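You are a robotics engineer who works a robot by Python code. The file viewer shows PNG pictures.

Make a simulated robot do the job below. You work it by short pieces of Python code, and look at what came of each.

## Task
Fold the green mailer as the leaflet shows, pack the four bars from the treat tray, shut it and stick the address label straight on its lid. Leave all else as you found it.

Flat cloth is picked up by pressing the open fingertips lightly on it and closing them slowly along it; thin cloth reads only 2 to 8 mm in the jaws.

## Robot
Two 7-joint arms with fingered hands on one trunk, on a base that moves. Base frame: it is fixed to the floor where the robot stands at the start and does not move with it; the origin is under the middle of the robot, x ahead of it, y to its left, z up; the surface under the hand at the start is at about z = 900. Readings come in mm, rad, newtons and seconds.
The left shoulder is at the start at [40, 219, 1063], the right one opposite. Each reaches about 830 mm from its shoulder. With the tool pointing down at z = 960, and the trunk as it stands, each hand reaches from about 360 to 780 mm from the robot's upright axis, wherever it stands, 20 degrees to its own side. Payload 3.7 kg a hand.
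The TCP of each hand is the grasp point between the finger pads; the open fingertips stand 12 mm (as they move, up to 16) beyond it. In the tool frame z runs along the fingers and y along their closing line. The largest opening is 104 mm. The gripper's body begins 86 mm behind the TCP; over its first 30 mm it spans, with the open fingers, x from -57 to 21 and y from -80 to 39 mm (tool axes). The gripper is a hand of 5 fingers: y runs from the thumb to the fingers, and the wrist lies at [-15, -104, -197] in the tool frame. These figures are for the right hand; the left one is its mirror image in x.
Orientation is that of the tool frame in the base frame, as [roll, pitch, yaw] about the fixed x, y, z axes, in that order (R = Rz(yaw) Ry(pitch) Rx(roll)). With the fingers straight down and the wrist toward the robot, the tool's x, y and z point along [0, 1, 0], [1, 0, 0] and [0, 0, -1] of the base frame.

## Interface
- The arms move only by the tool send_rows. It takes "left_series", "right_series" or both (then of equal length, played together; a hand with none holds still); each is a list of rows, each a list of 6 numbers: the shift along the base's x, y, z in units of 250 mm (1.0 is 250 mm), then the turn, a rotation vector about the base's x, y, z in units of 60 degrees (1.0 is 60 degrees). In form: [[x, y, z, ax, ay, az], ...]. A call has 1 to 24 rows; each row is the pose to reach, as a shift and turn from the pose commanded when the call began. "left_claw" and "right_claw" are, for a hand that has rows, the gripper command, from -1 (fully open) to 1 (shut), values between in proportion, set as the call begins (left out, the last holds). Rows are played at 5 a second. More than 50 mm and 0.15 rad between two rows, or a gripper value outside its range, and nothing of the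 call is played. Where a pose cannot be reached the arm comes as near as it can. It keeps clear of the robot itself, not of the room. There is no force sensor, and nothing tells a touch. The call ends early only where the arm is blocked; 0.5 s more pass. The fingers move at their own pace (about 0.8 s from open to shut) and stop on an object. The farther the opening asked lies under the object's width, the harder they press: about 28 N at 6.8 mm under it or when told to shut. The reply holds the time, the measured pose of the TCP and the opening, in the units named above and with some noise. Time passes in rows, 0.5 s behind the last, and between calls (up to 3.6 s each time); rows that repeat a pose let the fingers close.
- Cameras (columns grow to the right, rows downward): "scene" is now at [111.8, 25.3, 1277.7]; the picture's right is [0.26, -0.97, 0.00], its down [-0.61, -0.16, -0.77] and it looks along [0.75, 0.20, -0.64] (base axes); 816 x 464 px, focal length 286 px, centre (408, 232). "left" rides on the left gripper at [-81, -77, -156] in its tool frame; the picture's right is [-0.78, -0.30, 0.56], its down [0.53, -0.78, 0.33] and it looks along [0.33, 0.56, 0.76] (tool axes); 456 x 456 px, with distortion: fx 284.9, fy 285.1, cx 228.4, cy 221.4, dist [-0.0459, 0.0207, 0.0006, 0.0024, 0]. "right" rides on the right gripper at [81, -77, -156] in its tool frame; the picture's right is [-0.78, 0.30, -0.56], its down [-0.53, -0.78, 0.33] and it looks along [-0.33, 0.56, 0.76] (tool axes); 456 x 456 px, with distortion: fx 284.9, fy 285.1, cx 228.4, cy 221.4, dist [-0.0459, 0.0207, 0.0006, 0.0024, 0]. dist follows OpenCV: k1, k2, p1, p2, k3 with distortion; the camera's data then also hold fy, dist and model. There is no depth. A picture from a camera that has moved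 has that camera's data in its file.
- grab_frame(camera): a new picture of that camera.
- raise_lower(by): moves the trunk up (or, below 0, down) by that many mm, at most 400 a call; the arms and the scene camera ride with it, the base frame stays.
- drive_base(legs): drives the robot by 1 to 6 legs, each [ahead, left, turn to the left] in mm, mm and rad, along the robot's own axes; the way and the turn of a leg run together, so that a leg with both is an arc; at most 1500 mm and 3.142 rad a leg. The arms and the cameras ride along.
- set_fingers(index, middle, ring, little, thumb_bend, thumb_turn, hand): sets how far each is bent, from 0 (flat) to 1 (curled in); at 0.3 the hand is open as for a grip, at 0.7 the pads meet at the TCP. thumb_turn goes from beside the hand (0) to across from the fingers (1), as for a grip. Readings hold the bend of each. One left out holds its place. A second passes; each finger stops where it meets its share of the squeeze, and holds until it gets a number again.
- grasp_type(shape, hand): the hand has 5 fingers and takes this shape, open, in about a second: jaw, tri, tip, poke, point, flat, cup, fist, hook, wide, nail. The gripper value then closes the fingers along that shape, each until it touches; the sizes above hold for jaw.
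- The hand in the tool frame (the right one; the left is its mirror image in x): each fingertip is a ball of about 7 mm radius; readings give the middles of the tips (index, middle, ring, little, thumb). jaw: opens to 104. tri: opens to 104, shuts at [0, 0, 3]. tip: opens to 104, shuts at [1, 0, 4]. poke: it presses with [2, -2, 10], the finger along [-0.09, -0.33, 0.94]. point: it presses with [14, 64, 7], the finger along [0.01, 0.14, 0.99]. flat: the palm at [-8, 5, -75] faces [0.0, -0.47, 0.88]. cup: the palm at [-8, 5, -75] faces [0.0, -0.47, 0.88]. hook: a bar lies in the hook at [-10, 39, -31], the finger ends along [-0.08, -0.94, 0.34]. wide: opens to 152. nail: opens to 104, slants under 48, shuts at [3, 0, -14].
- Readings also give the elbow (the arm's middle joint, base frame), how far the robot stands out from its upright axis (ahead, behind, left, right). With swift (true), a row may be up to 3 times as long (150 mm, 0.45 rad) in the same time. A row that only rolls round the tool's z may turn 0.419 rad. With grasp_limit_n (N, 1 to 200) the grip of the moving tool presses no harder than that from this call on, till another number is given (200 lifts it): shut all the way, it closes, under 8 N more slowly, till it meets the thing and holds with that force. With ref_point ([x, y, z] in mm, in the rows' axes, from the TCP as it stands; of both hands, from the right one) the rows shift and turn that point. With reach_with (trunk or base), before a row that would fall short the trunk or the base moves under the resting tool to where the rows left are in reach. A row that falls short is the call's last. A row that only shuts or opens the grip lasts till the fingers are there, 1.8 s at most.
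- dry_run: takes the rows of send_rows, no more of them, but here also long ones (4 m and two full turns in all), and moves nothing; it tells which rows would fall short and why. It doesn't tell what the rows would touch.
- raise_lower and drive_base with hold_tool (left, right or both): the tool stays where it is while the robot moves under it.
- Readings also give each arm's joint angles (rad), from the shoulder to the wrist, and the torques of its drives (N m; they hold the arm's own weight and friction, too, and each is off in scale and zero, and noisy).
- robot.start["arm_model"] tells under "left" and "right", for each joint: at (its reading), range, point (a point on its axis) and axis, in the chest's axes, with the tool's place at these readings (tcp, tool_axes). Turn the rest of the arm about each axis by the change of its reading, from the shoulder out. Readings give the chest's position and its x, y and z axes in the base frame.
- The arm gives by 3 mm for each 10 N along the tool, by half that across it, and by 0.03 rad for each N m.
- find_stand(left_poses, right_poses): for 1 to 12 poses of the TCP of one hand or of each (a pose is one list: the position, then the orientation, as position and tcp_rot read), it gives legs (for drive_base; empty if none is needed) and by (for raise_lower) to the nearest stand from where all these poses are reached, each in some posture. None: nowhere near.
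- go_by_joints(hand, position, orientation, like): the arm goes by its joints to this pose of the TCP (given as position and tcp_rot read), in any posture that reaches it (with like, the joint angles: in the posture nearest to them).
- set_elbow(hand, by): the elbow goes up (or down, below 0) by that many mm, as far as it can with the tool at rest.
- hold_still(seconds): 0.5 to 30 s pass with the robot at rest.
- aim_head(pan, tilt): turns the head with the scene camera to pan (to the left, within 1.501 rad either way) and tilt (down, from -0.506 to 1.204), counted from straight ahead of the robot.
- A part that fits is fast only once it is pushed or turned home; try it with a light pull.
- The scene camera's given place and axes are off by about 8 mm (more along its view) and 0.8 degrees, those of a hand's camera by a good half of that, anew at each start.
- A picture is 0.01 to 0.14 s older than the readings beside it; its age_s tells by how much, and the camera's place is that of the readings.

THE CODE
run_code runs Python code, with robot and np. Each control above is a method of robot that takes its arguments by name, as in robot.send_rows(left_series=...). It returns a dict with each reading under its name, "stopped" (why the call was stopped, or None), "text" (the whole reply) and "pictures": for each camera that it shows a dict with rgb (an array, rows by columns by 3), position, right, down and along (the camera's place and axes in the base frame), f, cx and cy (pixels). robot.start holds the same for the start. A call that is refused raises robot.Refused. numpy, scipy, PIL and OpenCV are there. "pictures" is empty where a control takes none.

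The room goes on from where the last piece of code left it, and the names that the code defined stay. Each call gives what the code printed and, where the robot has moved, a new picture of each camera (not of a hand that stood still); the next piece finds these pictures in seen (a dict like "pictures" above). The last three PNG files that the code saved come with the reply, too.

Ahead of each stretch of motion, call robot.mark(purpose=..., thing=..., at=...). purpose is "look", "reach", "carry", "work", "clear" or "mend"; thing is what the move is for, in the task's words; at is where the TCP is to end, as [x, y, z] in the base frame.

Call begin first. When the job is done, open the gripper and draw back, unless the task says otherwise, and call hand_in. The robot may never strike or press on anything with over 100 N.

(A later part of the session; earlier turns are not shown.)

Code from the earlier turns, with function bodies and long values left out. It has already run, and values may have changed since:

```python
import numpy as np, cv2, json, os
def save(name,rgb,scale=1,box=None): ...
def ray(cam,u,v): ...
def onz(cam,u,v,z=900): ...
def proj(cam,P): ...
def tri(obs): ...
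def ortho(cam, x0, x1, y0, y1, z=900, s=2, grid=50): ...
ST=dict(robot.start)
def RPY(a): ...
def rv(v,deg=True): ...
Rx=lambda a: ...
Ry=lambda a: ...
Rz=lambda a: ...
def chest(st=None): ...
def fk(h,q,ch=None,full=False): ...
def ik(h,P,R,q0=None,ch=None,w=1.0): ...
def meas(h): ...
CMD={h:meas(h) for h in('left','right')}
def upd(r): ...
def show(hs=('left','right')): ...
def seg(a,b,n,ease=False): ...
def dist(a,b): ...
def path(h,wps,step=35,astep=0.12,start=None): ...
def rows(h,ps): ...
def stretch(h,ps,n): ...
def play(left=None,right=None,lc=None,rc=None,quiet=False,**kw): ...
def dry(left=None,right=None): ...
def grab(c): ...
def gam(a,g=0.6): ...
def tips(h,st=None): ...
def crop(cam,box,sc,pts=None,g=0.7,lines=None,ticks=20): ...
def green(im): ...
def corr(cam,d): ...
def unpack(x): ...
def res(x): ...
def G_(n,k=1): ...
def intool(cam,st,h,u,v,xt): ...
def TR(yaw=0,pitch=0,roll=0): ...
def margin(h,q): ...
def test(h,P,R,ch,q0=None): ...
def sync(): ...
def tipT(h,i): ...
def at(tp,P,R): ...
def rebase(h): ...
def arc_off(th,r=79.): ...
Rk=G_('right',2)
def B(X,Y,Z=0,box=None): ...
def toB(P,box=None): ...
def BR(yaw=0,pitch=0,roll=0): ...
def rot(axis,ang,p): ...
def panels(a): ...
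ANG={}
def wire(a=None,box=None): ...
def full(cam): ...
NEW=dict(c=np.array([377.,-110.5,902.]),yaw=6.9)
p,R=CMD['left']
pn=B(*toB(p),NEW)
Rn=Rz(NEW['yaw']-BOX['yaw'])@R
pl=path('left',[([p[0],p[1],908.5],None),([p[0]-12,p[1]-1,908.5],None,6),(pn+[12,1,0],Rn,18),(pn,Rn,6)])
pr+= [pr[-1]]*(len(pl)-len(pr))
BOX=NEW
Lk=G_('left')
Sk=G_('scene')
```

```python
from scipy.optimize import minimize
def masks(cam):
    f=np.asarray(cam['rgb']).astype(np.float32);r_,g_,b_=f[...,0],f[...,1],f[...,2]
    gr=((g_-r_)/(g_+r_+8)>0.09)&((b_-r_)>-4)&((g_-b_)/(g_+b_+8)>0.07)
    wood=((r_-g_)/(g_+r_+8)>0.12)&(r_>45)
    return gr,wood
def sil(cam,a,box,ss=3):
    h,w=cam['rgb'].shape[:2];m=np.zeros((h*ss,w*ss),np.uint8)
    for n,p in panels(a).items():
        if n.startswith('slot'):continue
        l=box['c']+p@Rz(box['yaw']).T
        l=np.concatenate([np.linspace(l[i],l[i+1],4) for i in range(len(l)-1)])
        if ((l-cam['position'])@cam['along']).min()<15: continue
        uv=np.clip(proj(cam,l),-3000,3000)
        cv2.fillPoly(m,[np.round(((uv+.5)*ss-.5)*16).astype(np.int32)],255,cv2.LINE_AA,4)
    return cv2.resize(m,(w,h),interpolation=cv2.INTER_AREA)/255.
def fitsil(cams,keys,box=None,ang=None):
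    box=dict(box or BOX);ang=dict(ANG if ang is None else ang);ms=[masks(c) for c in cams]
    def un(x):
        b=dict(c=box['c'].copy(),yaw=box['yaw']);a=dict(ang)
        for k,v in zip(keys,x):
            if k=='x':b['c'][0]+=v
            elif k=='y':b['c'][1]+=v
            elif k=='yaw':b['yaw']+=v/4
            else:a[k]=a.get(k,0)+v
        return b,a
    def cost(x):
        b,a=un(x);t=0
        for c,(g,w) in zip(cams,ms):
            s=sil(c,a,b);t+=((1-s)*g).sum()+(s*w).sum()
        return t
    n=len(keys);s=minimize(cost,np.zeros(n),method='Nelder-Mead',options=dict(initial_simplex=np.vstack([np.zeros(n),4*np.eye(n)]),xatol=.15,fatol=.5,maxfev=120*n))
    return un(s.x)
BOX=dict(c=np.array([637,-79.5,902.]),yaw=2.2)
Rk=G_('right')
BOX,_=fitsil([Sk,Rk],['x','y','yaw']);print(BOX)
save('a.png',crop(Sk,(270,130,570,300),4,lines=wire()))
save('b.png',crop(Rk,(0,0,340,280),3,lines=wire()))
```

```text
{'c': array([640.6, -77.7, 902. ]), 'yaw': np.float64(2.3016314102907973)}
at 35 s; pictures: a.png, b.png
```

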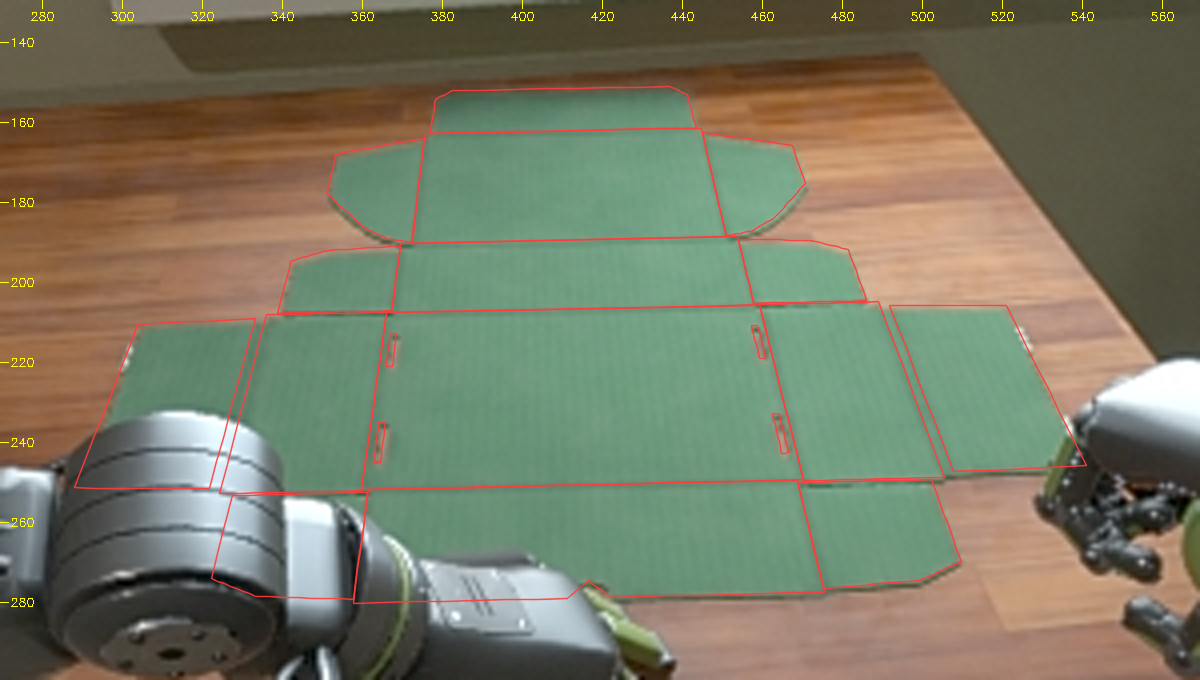

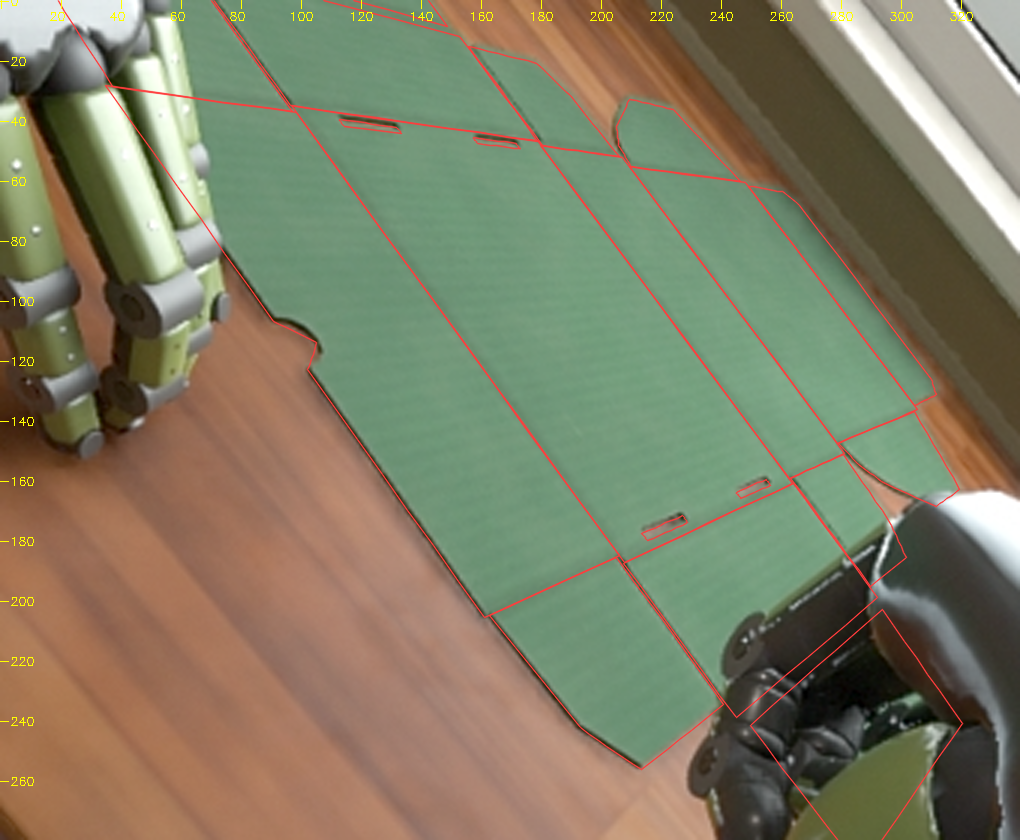

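```python
IL=np.array([-6.2,41.5,5.1]);IR=np.array([1.1,28.1,-13.6])
Rh=BR(0,-8)
robot.mark(purpose="reach",thing="green mailer",at=at(IL,B(93,228,7),Rh)[0].tolist())
p,R=CMD['left']
pl=path('left',[(p+[5,5,25],None,15),(*at(IL,B(93,228,40),Rh),40),(*at(IL,B(93,228,14),Rh),14),(*at(IL,B(93,228,5.5),Rh),4)])
pr=path('right',[(*at(IR,B(93,-235,40),Rh),22),(*at(IR,B(93,-235,14),Rh),14),(*at(IR,B(93,-235,5.5),Rh),4)])
play(left=pl,right=pr,lc=-0.3,rc=0.2)
print(toB(tips('left')),toB(tips('right')))
robot.mark(purpose="carry",thing="green mailer",at=at(IL,B(40,228,5.5),Rh)[0].tolist())
play(left=path('left',[(*at(IL,B(75,228,5.5),Rh),5),(*at(IL,B(40,228,5.5),Rh),12)]),right=path('right',[(*at(IR,B(75,-235,5.5),Rh),5),(*at(IR,B(40,-235,5.5),Rh),12)]))
print(toB(tips('left')),toB(tips('right')))
Sk=G_('scene');Rk=G_('right');Lk=G_('left')
save('a.png',crop(Sk,(270,130,570,320),4,lines=wire()))
```

```text
left p [684.2 157.1 918.4] err [ 0.5 -1.4  0.1] rerr [-0.   0.1  0.2] w 69.0 q [1.39, 0.47, -1.27, 0.92, 1.07, -1.2, 0.5] elb [324.5, 270.4, 1115.0]
right p [ 710.6 -312.9  898.7] err [-2.7 -1.9  0.8] rerr [ 0.1 -0.1  0.1] w 41.4 q [1.5, 0.35, -1.61, 0.6, 1.46, -0.98, 0.25] elb [343.9, -384.4, 1138.2]
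t 39.6 stopped None chest [4.7, -74.4, 1159.7]
[[ 93.6 226.5   6.4]
 [ 92.9 243.5   7. ]
 [ 94.1 260.1   9.4]
 [ 95.4 275.2  22.8]
 [ 11.3 232.8  19. ]] [[  89.3 -236.3    5.8]
 [  62.1 -246.8   44.7]
 [  61.8 -263.3   51.3]
 [  60.6 -274.    58.6]
 [  34.  -237.6   15.8]]
left p [629.4 156.9 918.6] err [-1.4  0.6  0.3] rerr [ 0.  -0.1  0.2] w 69.1 q [1.33, 0.65, -1.26, 1.3, 1.02, -1.27, 0.69] elb [298.2, 319.9, 1106.9]
right p [ 658.5 -314.2  897.4] err [-1.8 -1.  -0.5] rerr [-0.1 -0.1  0.2] w 41.4 q [1.54, 0.59, -1.7, 1.09, 1.35, -0.98, 0.56] elb [315.5, -455.1, 1150.2]
t 42.2 stopped None chest [3.5, -76.1, 1161.2]
[[ 38.9 228.4   6.7]
 [ 38.1 245.4   7.3]
 [ 39.4 262.    9.8]
 [ 40.6 277.2  23.1]
 [-43.5 234.8  19.1]] [[  37.2 -235.5    4.5]
 [  10.  -245.9   43.5]
 [   9.8 -262.4   50.1]
 [   8.6 -273.1   57.4]
 [ -18.1 -236.8   14.5]]
at 42 s; pictures: scene, right, left, a.png
```

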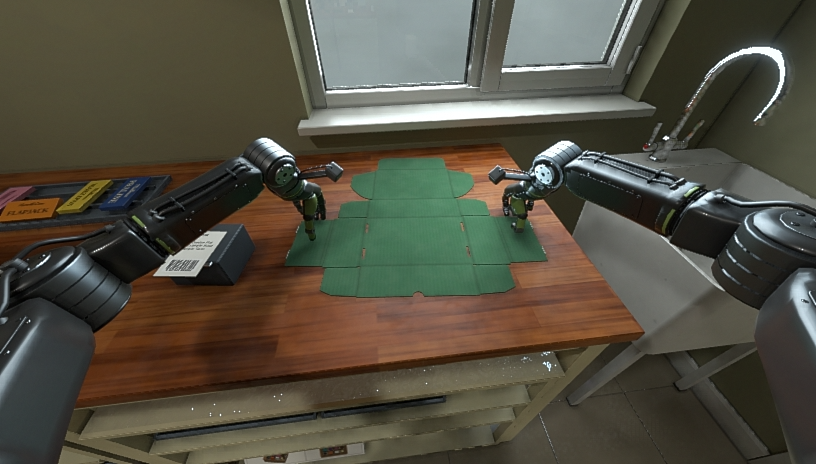

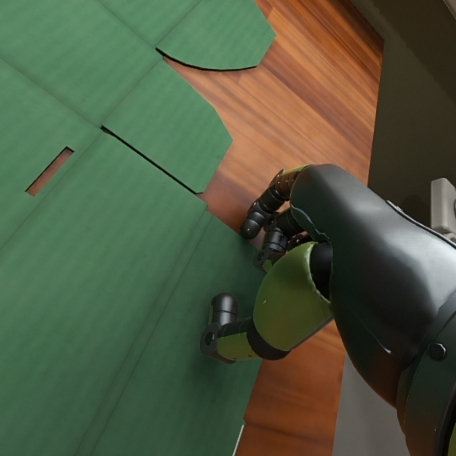

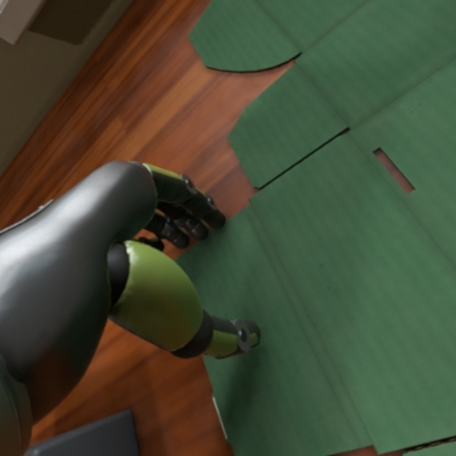

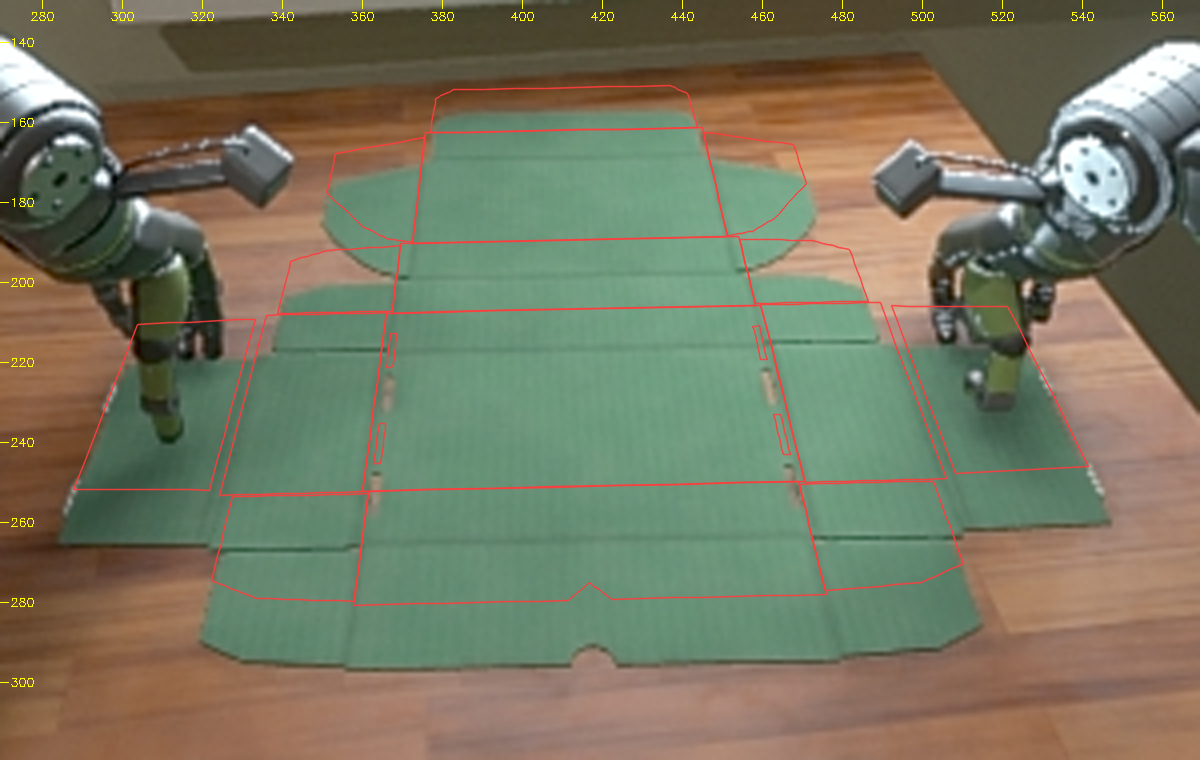

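```python
BOX['c']=B(-42,0,0);BOX,_=fitsil([Sk,Rk,Lk],['x','y','yaw']);print(BOX)
NEW=dict(c=np.array([377.,-97,902.]),yaw=7.1)
def carry(h,b0,b1,n):
    p,R=CMD[h];q=toB(p,b0);out=[]
    for i in range(1,n+1):
        t=i/n;t=.5*t+.5*(3*t*t-2*t**3);b=dict(c=b0['c']+(b1['c']-b0['c'])*t,yaw=b0['yaw']+(b1['yaw']-b0['yaw'])*t)
        out.append((B(*q,b),Rz(b['yaw']-b0['yaw'])@R))
    return out
pl=carry('left',BOX,NEW,14);pr=carry('right',BOX,NEW,14)
robot.mark(purpose="carry",thing="green mailer",at=pl[-1][0].tolist())
play(left=pl,right=pr)
BOX=NEW
Sk=G_('scene');Rk=G_('right');Lk=G_('left')
save('a.png',crop(Sk,(200,170,640,464),3,lines=wire()))
save('b.png',crop(Rk,full(Rk),2.2,lines=wire()))
```

```text
{'c': array([601.2, -79.5, 902. ]), 'yaw': np.float64(1.9770451360014187)}
left p [385.4 141.7 918.8] err [0.  1.2 0.5] rerr [ 0.3 -0.4  0.3] w 69.2 q [1.2, 1.08, -1.27, 2.38, 0.92, -1.57, 1.36] elb [196.0, 417.0, 1103.3]
right p [ 455.2 -328.1  897.7] err [-1.5 -3.7 -0.2] rerr [-0.2 -0.  -0.1] w 41.1 q [1.62, 1.13, -1.81, 2.06, 1.08, -1.07, 0.96] elb [194.3, -571.1, 1162.0]
t 45.7 stopped None chest [1.9, -74.6, 1159.2]
at 46 s; pictures: scene, right, left, a.png, b.png
```

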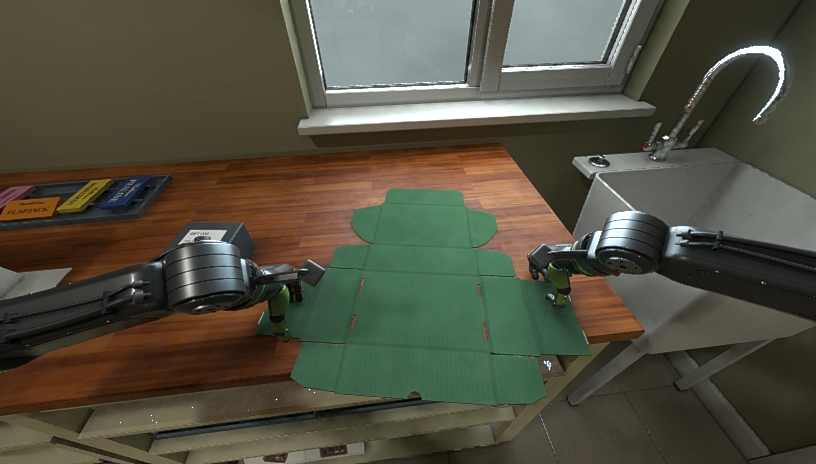

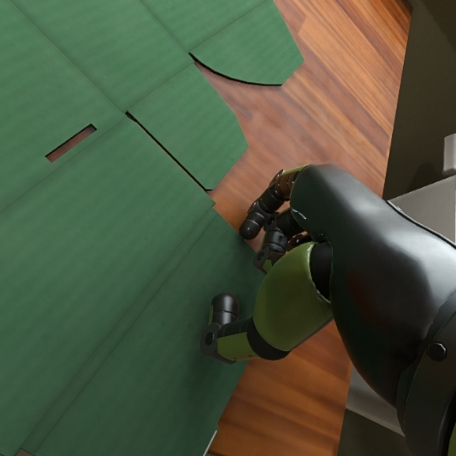

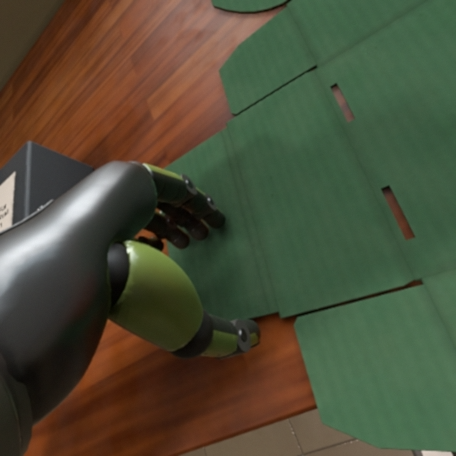

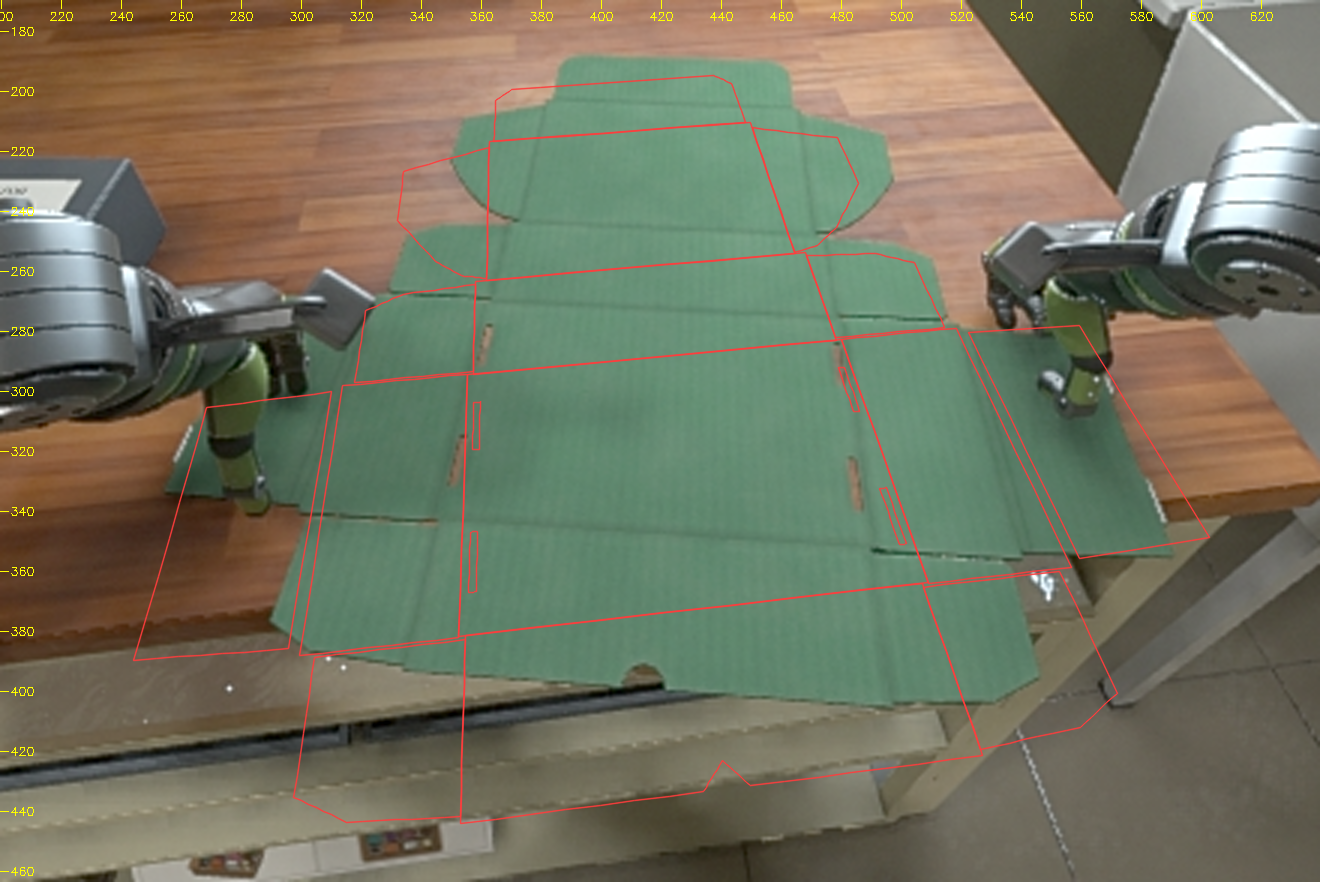

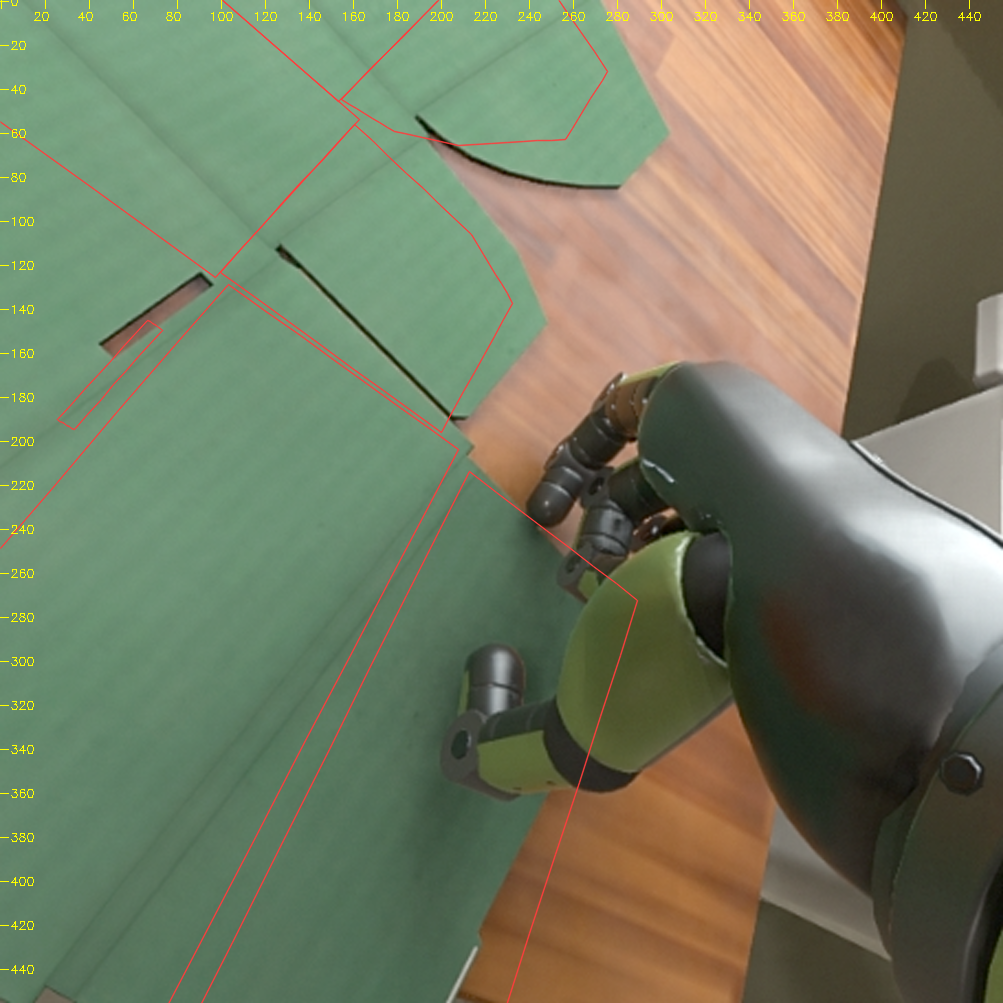

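```python
BOX=dict(c=np.array([420,-95,902.]),yaw=-3)
BOX,_=fitsil([Sk,Rk,Lk],['x','y','yaw']);print(BOX)
save('a.png',crop(Sk,(200,170,640,464),3,lines=wire()))
def tabX(P): return (P[0]-(309.5-0.1266*P[1]))/1.008
for Y in(120,0,-60,-120):print(Y,tabX(B(-159,Y)),tabX(B(-80,Y)))
ch=(np.array([-110,-95,1160.]),np.eye(3))
TH=np.array([1.9,-29,-14.5])
for yaw in (10,25):
  for th in (0,60,125):
    t=np.radians(th);P=B(-80-68*np.cos(t)-8.5*np.sin(t),-70,68*np.sin(t)-8.5*np.cos(t));R=BR(yaw,15)
    print(test('right',at(TH,P,R)[0].round().tolist(),R,ch))
print(test('left',B(20,60,10).round().tolist(),BR(-70),ch))
```

```text
{'c': array([417. , -85.9, 902. ]), 'yaw': np.float64(-2.9735195766309994)}
120 -39.4241231125839 38.32867343881388
0 -60.650785172014146 17.102011379383573
-60 -71.2641162017293 6.488680349668419
-120 -81.87744723144448 -4.124650680046791
right [297.0, -146.0, 887.0] e=0/0 q=[1.31, 0.56, -1.77, 2.32, 0.27, -1.6, 1.71] m=0.19 elb=[ 197. -467. 1083.] wr=[ 148. -179. 1050.]
right [324.0, -147.0, 950.0] e=0/0 q=[1.51, 0.57, -1.7, 2.31, 0.52, -1.56, 1.67] m=0.21 elb=[ 205. -471. 1141.] wr=[ 175. -180. 1113.]
right [397.0, -151.0, 956.0] e=0/0 q=[1.55, 0.58, -1.69, 2.07, 0.58, -1.35, 1.53] m=0.45 elb=[ 205. -473. 1151.] wr=[ 248. -184. 1119.]
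right [296.0, -138.0, 887.0] e=0/0 q=[1.29, 0.68, -1.74, 2.33, 0.27, -1.3, 1.48] m=0.18 elb=[ 177. -500. 1086.] wr=[ 161. -209. 1050.]
right [322.0, -139.0, 950.0] e=0/0 q=[1.49, 0.69, -1.68, 2.31, 0.52, -1.27, 1.43] m=0.20 elb=[ 185. -502. 1138.] wr=[ 187. -210. 1113.]
right [396.0, -143.0, 956.0] e=0/0 q=[1.53, 0.67, -1.67, 2.06, 0.63, -1.07, 1.28] m=0.46 elb=[ 189. -497. 1148.] wr=[ 261. -214. 1119.]
left [440.0, -27.0, 912.0] e=0/0 q=[1.15, 0.48, -1.03, 1.36, 1.46, -1.24, -0.57] m=0.76 elb=[ 197.  255. 1052.] wr=[ 424.   77. 1109.]
at 46 s; pictures: a.png
```

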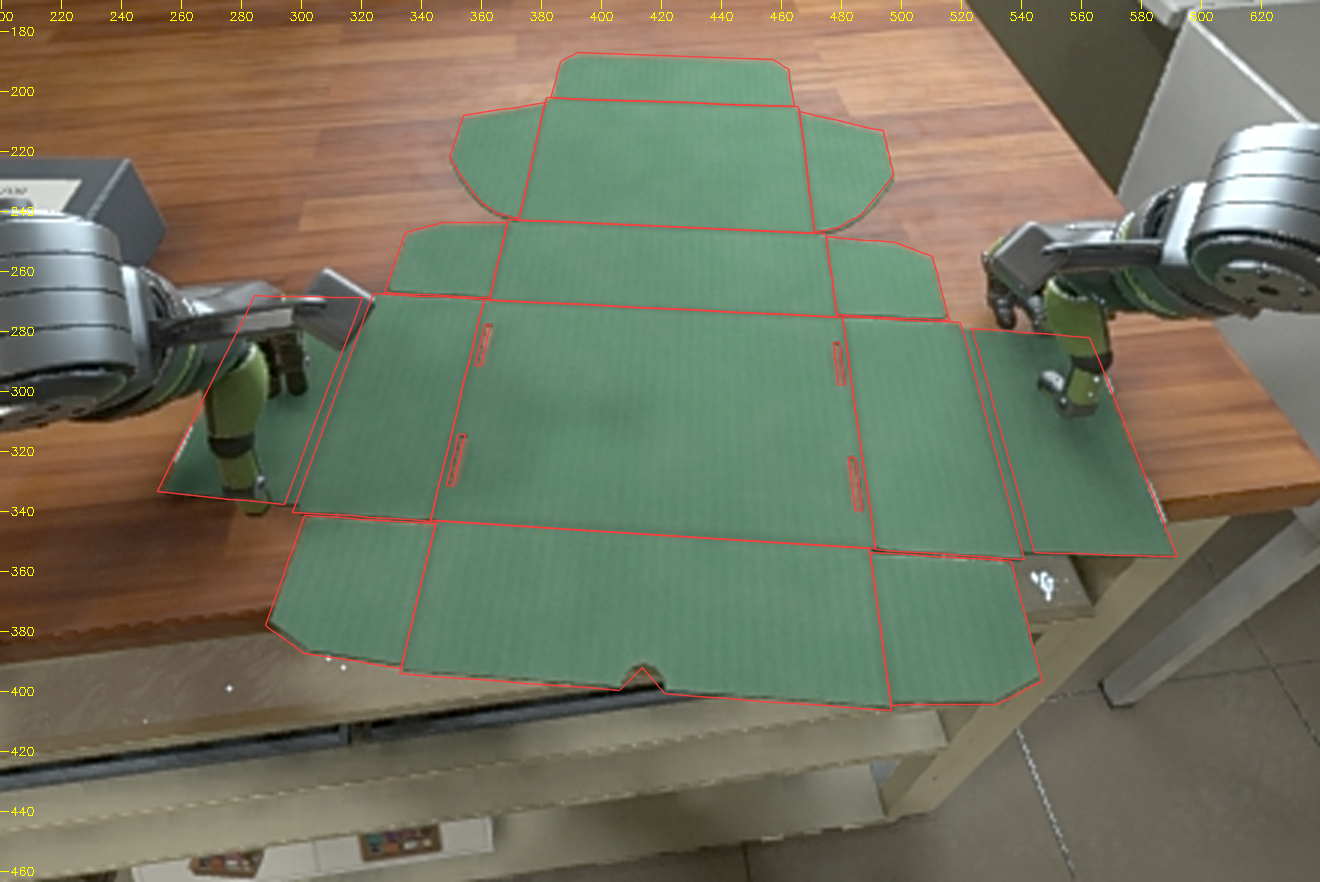

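```python
robot.mark(purpose="reach",thing="green mailer front wall",at=B(-120,-70,-10).tolist())
p,R=CMD['left'];q,Q_=CMD['right']
play(left=path('left',[(p+[0,0,20],None,15),(B(130,70,55),BR(-70),30)]),right=path('right',[(q+[0,0,20],None,15),(B(-25,-110,45),BR(15,22),30)]),quiet=True)
def drive(legs,**kw):
    r=upd(robot.drive_base(legs=legs,**kw));print('base',ST['robot x, y, heading'],ST['stopped']);sync();return r
drive([[-125,-15,0]])
def wallpt(th,r=68,Y=-70,off=8.5):
    t=np.radians(th);return B(-80-r*np.cos(t)-off*np.sin(t),Y,r*np.sin(t)-off*np.cos(t)-1)
Rw=BR(15,22)
pl=path('left',[(B(25,55,20),BR(-70),12),(B(25,55,6.5),BR(-70),4)])
pr=path('right',[(*at(TH,B(-182,-76,15),Rw),15),(*at(TH,B(-180,-76,-13),Rw),12),(*at(TH,B(-149,-70,-13),Rw),10)])
play(left=pl,right=pr)
print(toB(tips('left')),toB(tips('right')))
Sk=G_('scene');Rk=G_('right');Lk=G_('left')
save('a.png',crop(Sk,(200,130,640,424),3,lines=wire()))
save('b.png',crop(Rk,full(Rk),2.2,lines=wire()))
```

```text
base [-124.9, -88.5, 0.007] None
left p [404.4 -11.8 948.4] err [-40.4  20.4  39.9] rerr [ 0.8  0.7 12.1] w 69.2 q [1.3, 0.63, -1.22, 1.6, 1.46, -1.14, -0.16] elb [177.1, 300.0, 1097.2]
right p [ 283.7 -239.1  937.8] err [-12.9 -95.9  51.4] rerr [-1.4  7.6 -1.3] w 41.1 q [1.51, 1.02, -1.78, 2.51, 0.43, -1.3, 1.52] elb [98.4, -570.2, 1148.6]
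t 51.7 stopped None chest [-120.4, -91.3, 1160.5]
[[  0.2  34.7  41.5]
 [ 14.1  44.4  41.9]
 [ 28.8  52.3  44.4]
 [ 41.4  60.2  57.9]
 [-38.5 108.7  43.9]] [[-102.3 -153.3   56. ]
 [-139.2 -172.7   80.8]
 [-138.  -189.4   86.8]
 [-139.3 -200.7   93.1]
 [-156.1 -167.2   43.5]]
at 52 s; pictures: scene, right, left, a.png, b.png
```

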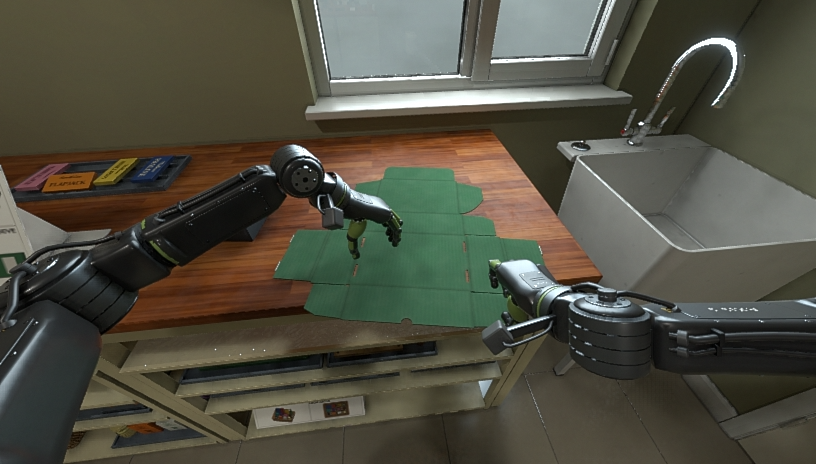

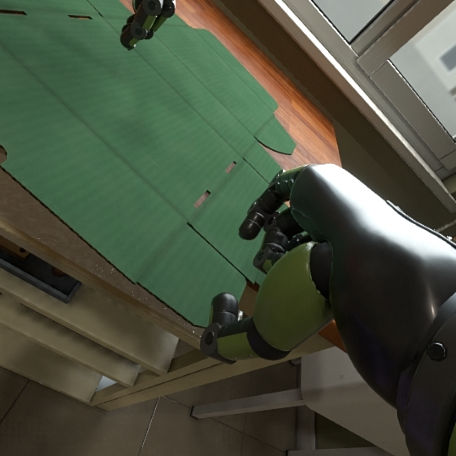

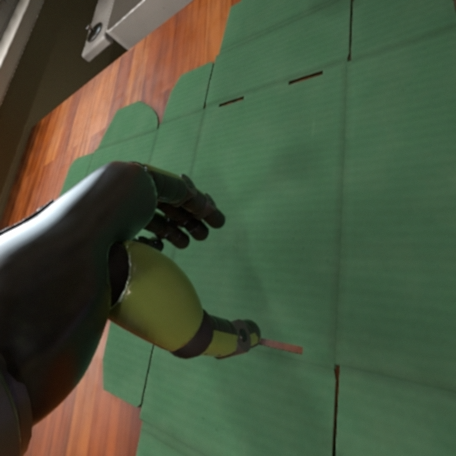

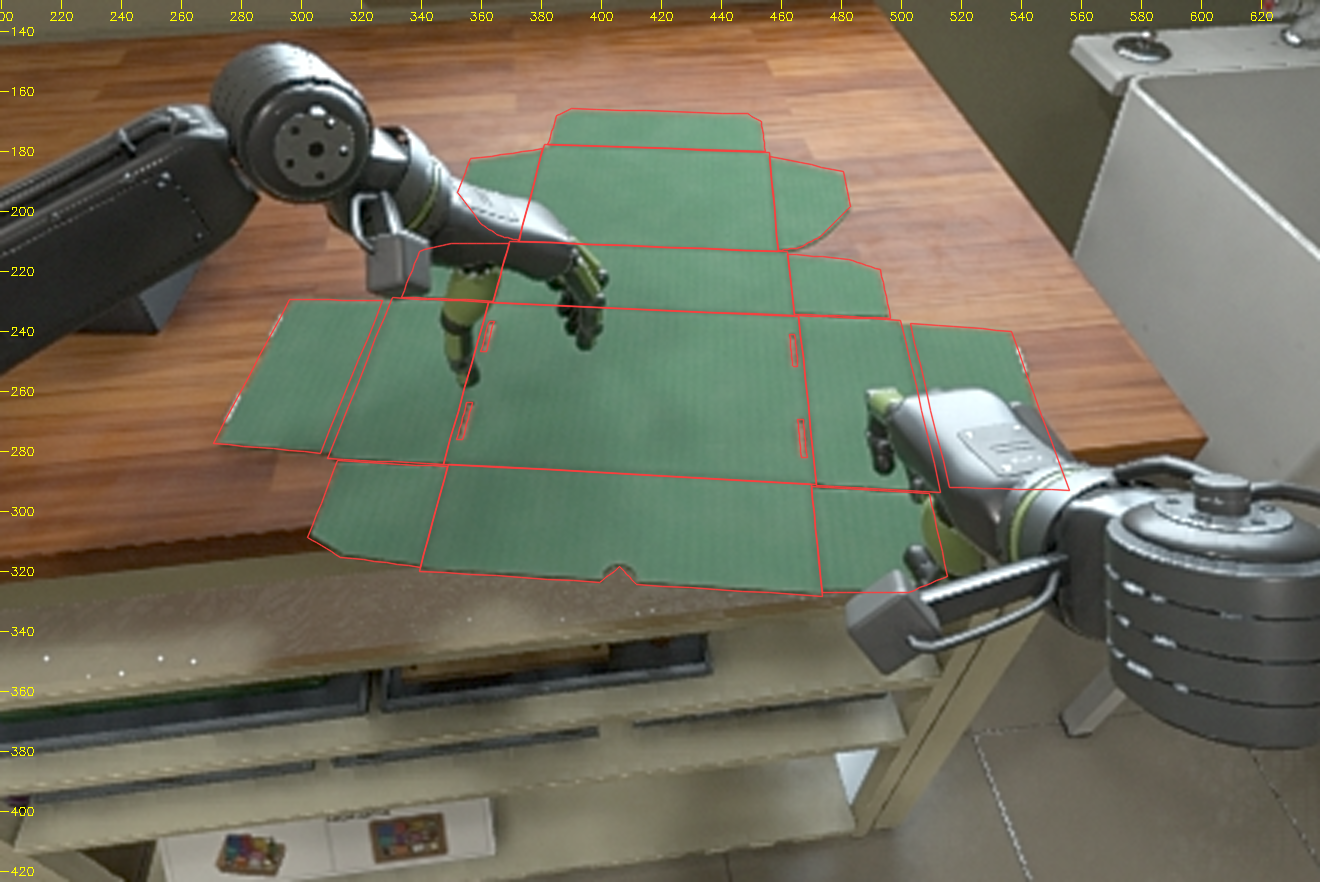

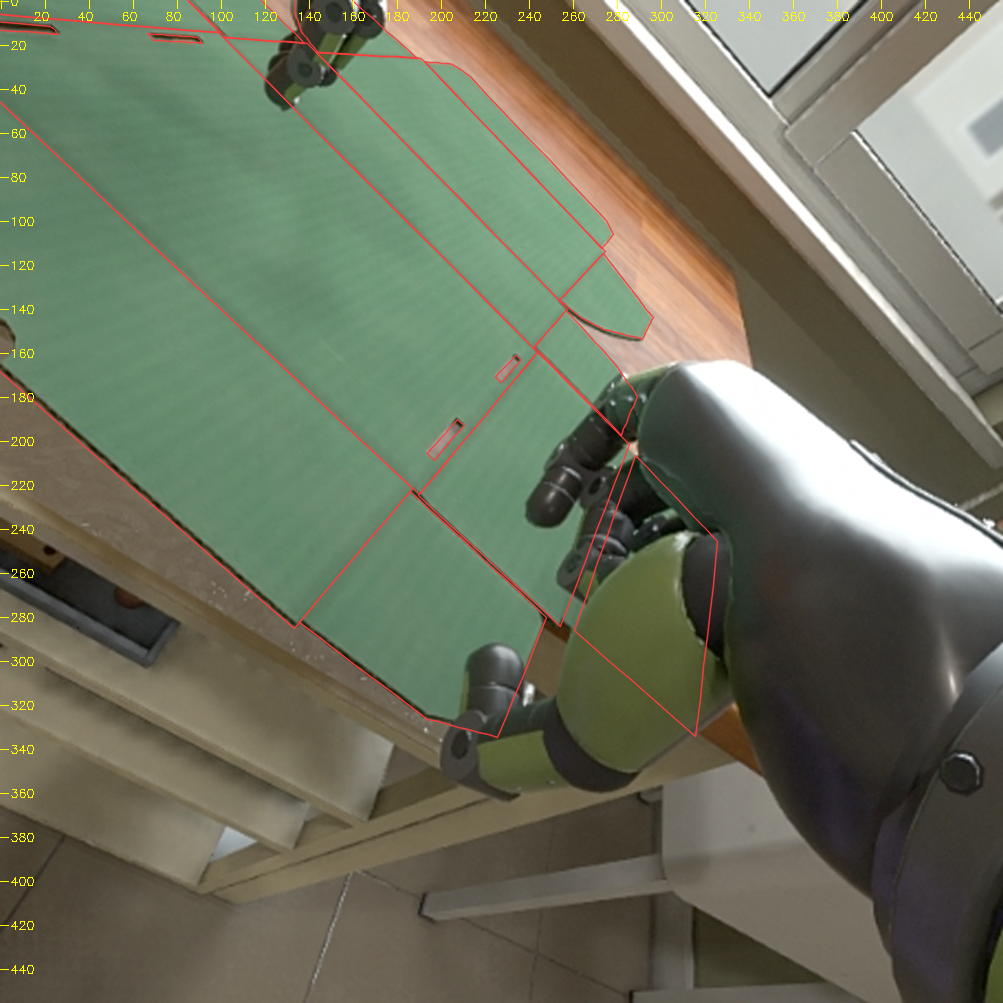

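```python
KEYS=('time_s','left_','right_','trunk travel','robot x','stands out','chest ','head pan')
def extra(t): return '\n'.join(l for l in t.split('\n') if not l.startswith(KEYS))
print(extra(ST['text']))
sync()
def dry(left=None,right=None,v=True):
    ps={h:p for h,p in(('left',left),('right',right)) if p}
    n=max(len(p) for p in ps.values())
    ps={h:stretch(h,p,n) for h,p in ps.items()}
    idx=np.unique(np.round(np.linspace(0,n-1,min(n,24))).astype(int))
    r=robot.dry_run(**{h+'_series':rows(h,[p[i] for i in idx]) for h,p in ps.items()})
    ok='every row is in reach' in r['text']
    if v or not ok: print('\n'.join(l for l in r['text'].split('\n') if 'fingertips at' not in l)[:900])
    return ok
def play(left=None,right=None,lc=None,rc=None,quiet=False,check=True,**kw):
    if check and not dry(left,right,v=False): raise RuntimeError('not in reach')
    ps={h:p for h,p in(('left',left),('right',right)) if p}
    n=max(len(p) for p in ps.values())
    ps={h:stretch(h,p,n) for h,p in ps.items()}
    nch=int(np.ceil(n/24));sz=int(np.ceil(n/nch))
    for i in range(0,n,sz):
        a=dict(kw)
        for h,p in ps.items(): a[h+'_series']=rows(h,p[i:i+sz])
        if i==0:
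            if lc is not None:a['left_claw']=lc
            if rc is not None:a['right_claw']=rc
        r=upd(robot.send_rows(**a))
        for h,p in ps.items(): CMD[h]=p[i:i+sz][-1]
        ex=extra(r['text'])
        if ex: print('MSG',ex)
        if r['stopped'] or any(dist(CMD[h],meas(h))[0]>18 for h in ps):
            show(ps.keys())
            for h in ps: CMD[h]=meas(h)
            raise RuntimeError('fell short')
    if not quiet: show(ps.keys())
    return r
for yaw in (15,30,45):
    Rw=BR(yaw,22)
    pr=path('right',[(*at(TH,B(-178,-85,15),Rw),15),(*at(TH,B(-176,-80,-13),Rw),12),(*at(TH,B(-149,-70,-13),Rw),10)])
    print(yaw);dry(right=pr)
```

```text
right hand out of reach, approached as far as the arm can: row 1 (row 1: joint 4 at its end (1 is at the shoulder); short by 7.0 mm and 0.017 rad)
left joints allow a turn about the tool's z of: [1.745, -3.491]
right joints allow a turn about the tool's z of: [1.396, -0.873]
15
right hand would fall short: row 3 (row 3: joint 4 at its end (1 is at the shoulder); short by 16.0 mm and 0.017 rad; another posture of the arm reaches the last pose; with reach_with the robot looks for a place from which the rows are in reach)
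30
every row is in reach
45
every row is in reach
at 52 s; pictures: scene
```

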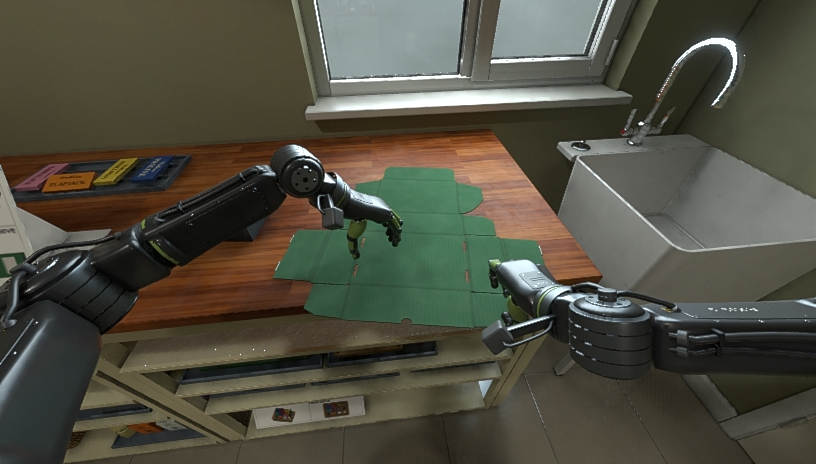

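```python
Rw=BR(32,22)
pl=path('left',[(B(25,55,20),BR(-70),12),(B(25,55,6.5),BR(-70),4)])
pr=path('right',[(*at(TH,B(-177,-100,15),Rw),18),(*at(TH,B(-175,-94,-13),Rw),12),(*at(TH,B(-149,-80,-13),Rw),10)])
play(left=pl,right=pr)
print(toB(tips('left')),toB(tips('right')))
Rk=G_('right')
save('b.png',crop(Rk,full(Rk),2.2,lines=wire()))
```

```text
MSG left joints allow a turn about the tool's z of: [0.873, -3.142]
right joints allow a turn about the tool's z of: [1.047, -4.014]
left p [445.1 -33.8 912.8] err [ 0.3 -1.6  4.3] rerr [-0.4  0.3 -0. ] w 67.1 q [1.26, 0.45, -1.2, 1.25, 1.59, -1.15, -0.61] elb [196.2, 249.9, 1084.5]
right p [ 292.4 -142.2  887.3] err [-0.8  1.8  0.9] rerr [ 0.3 -0.1  0.4] w 42.4 q [1.31, 0.81, -1.86, 2.34, 0.04, -1.06, 1.51] elb [142.8, -526.0, 1100.3]
t 54.4 stopped None chest [-123.5, -91.8, 1163.8]
[[33.5 12.1  6.9]
 [49.6 18.8  8.5]
 [65.1 23.4  9.7]
 [79.  28.8 23.2]
 [10.2 93.1  7.5]] [[-103.4  -50.6    9.3]
 [-135.9  -82.6   27.6]
 [-130.   -98.5   33.1]
 [-128.3 -110.    38.8]
 [-149.1  -79.9  -11.5]]
at 54 s; pictures: scene, right, left, b.png
```

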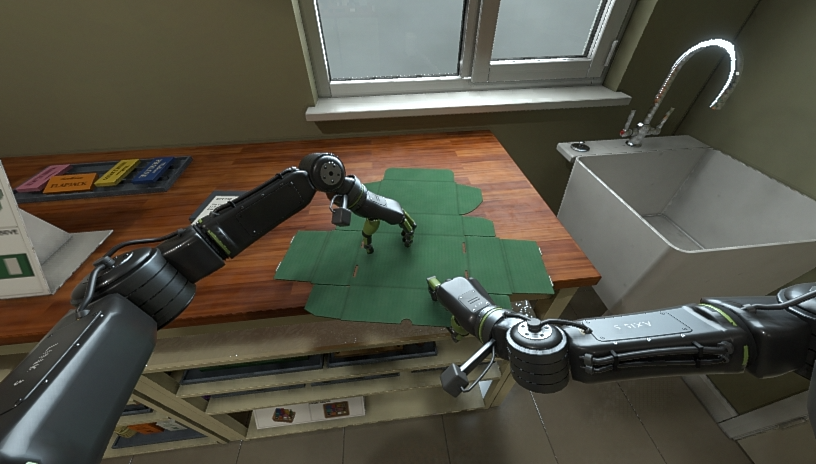

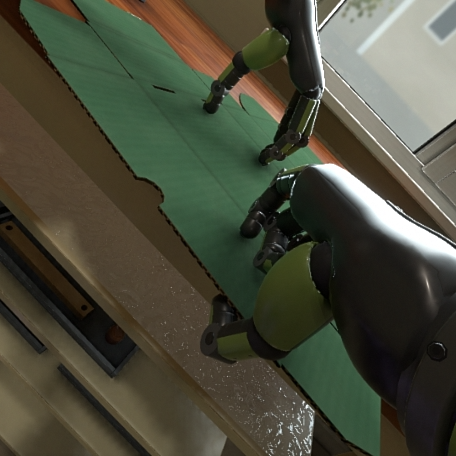

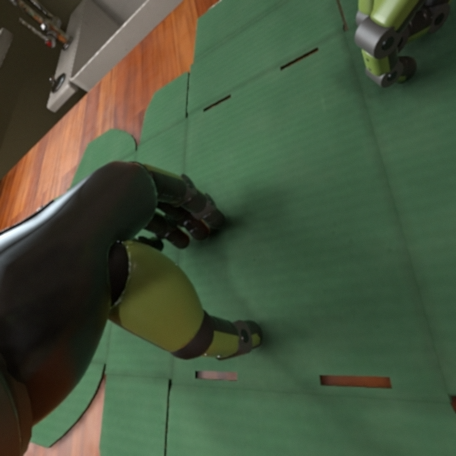

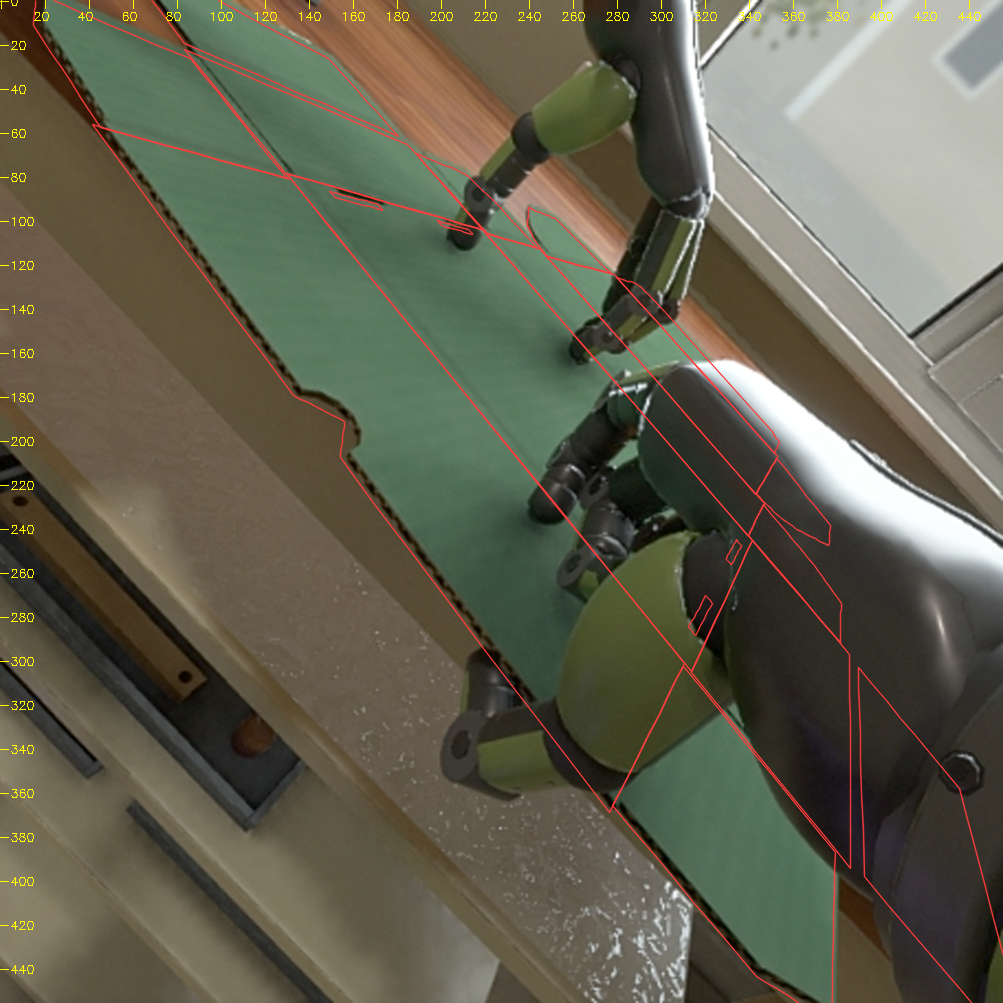

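```python
KEYS=KEYS+('left joints allow','right joints allow')
def fpose(th,r=67,Y=-80): return at(TH,wallpt(th,r,Y),BR(32-12*min(th,120)/120,22-14*min(th,120)/120))
pr=[fpose(t) for t in (2,8,16,26,38,50,62,74,86,97,107,114,118)]
robot.mark(purpose="work",thing="green mailer front wall",at=pr[-1][0].tolist())
play(right=pr)
print(toB(tips('right'))[[0,4]],ST['right_fingertips'][4])
ANG['f']=118
Sk=G_('scene');Rk=G_('right');Lk=G_('left')
save('a.png',crop(Sk,(240,130,620,364),3,lines=wire()))
save('b.png',crop(Rk,full(Rk),2.2,lines=wire()))
save('c.png',crop(Lk,full(Lk),2.2,lines=wire()))
```

```text
right p [ 384.8 -153.4  956.3] err [-2.   2.1  2.3] rerr [ 0.5 -0.1  0.1] w 42.5 q [1.63, 0.66, -1.72, 2.02, 0.8, -1.12, 1.29] elb [180.4, -486.7, 1173.7]
t 57.5 stopped None chest [-121.2, -91.8, 1158.8]
[[ -5.1 -59.5  72.2]
 [-57.4 -77.4  65.9]] [2.3, -27.8, -15.9]
at 57 s; pictures: scene, right, left, a.png, b.png, c.png
```

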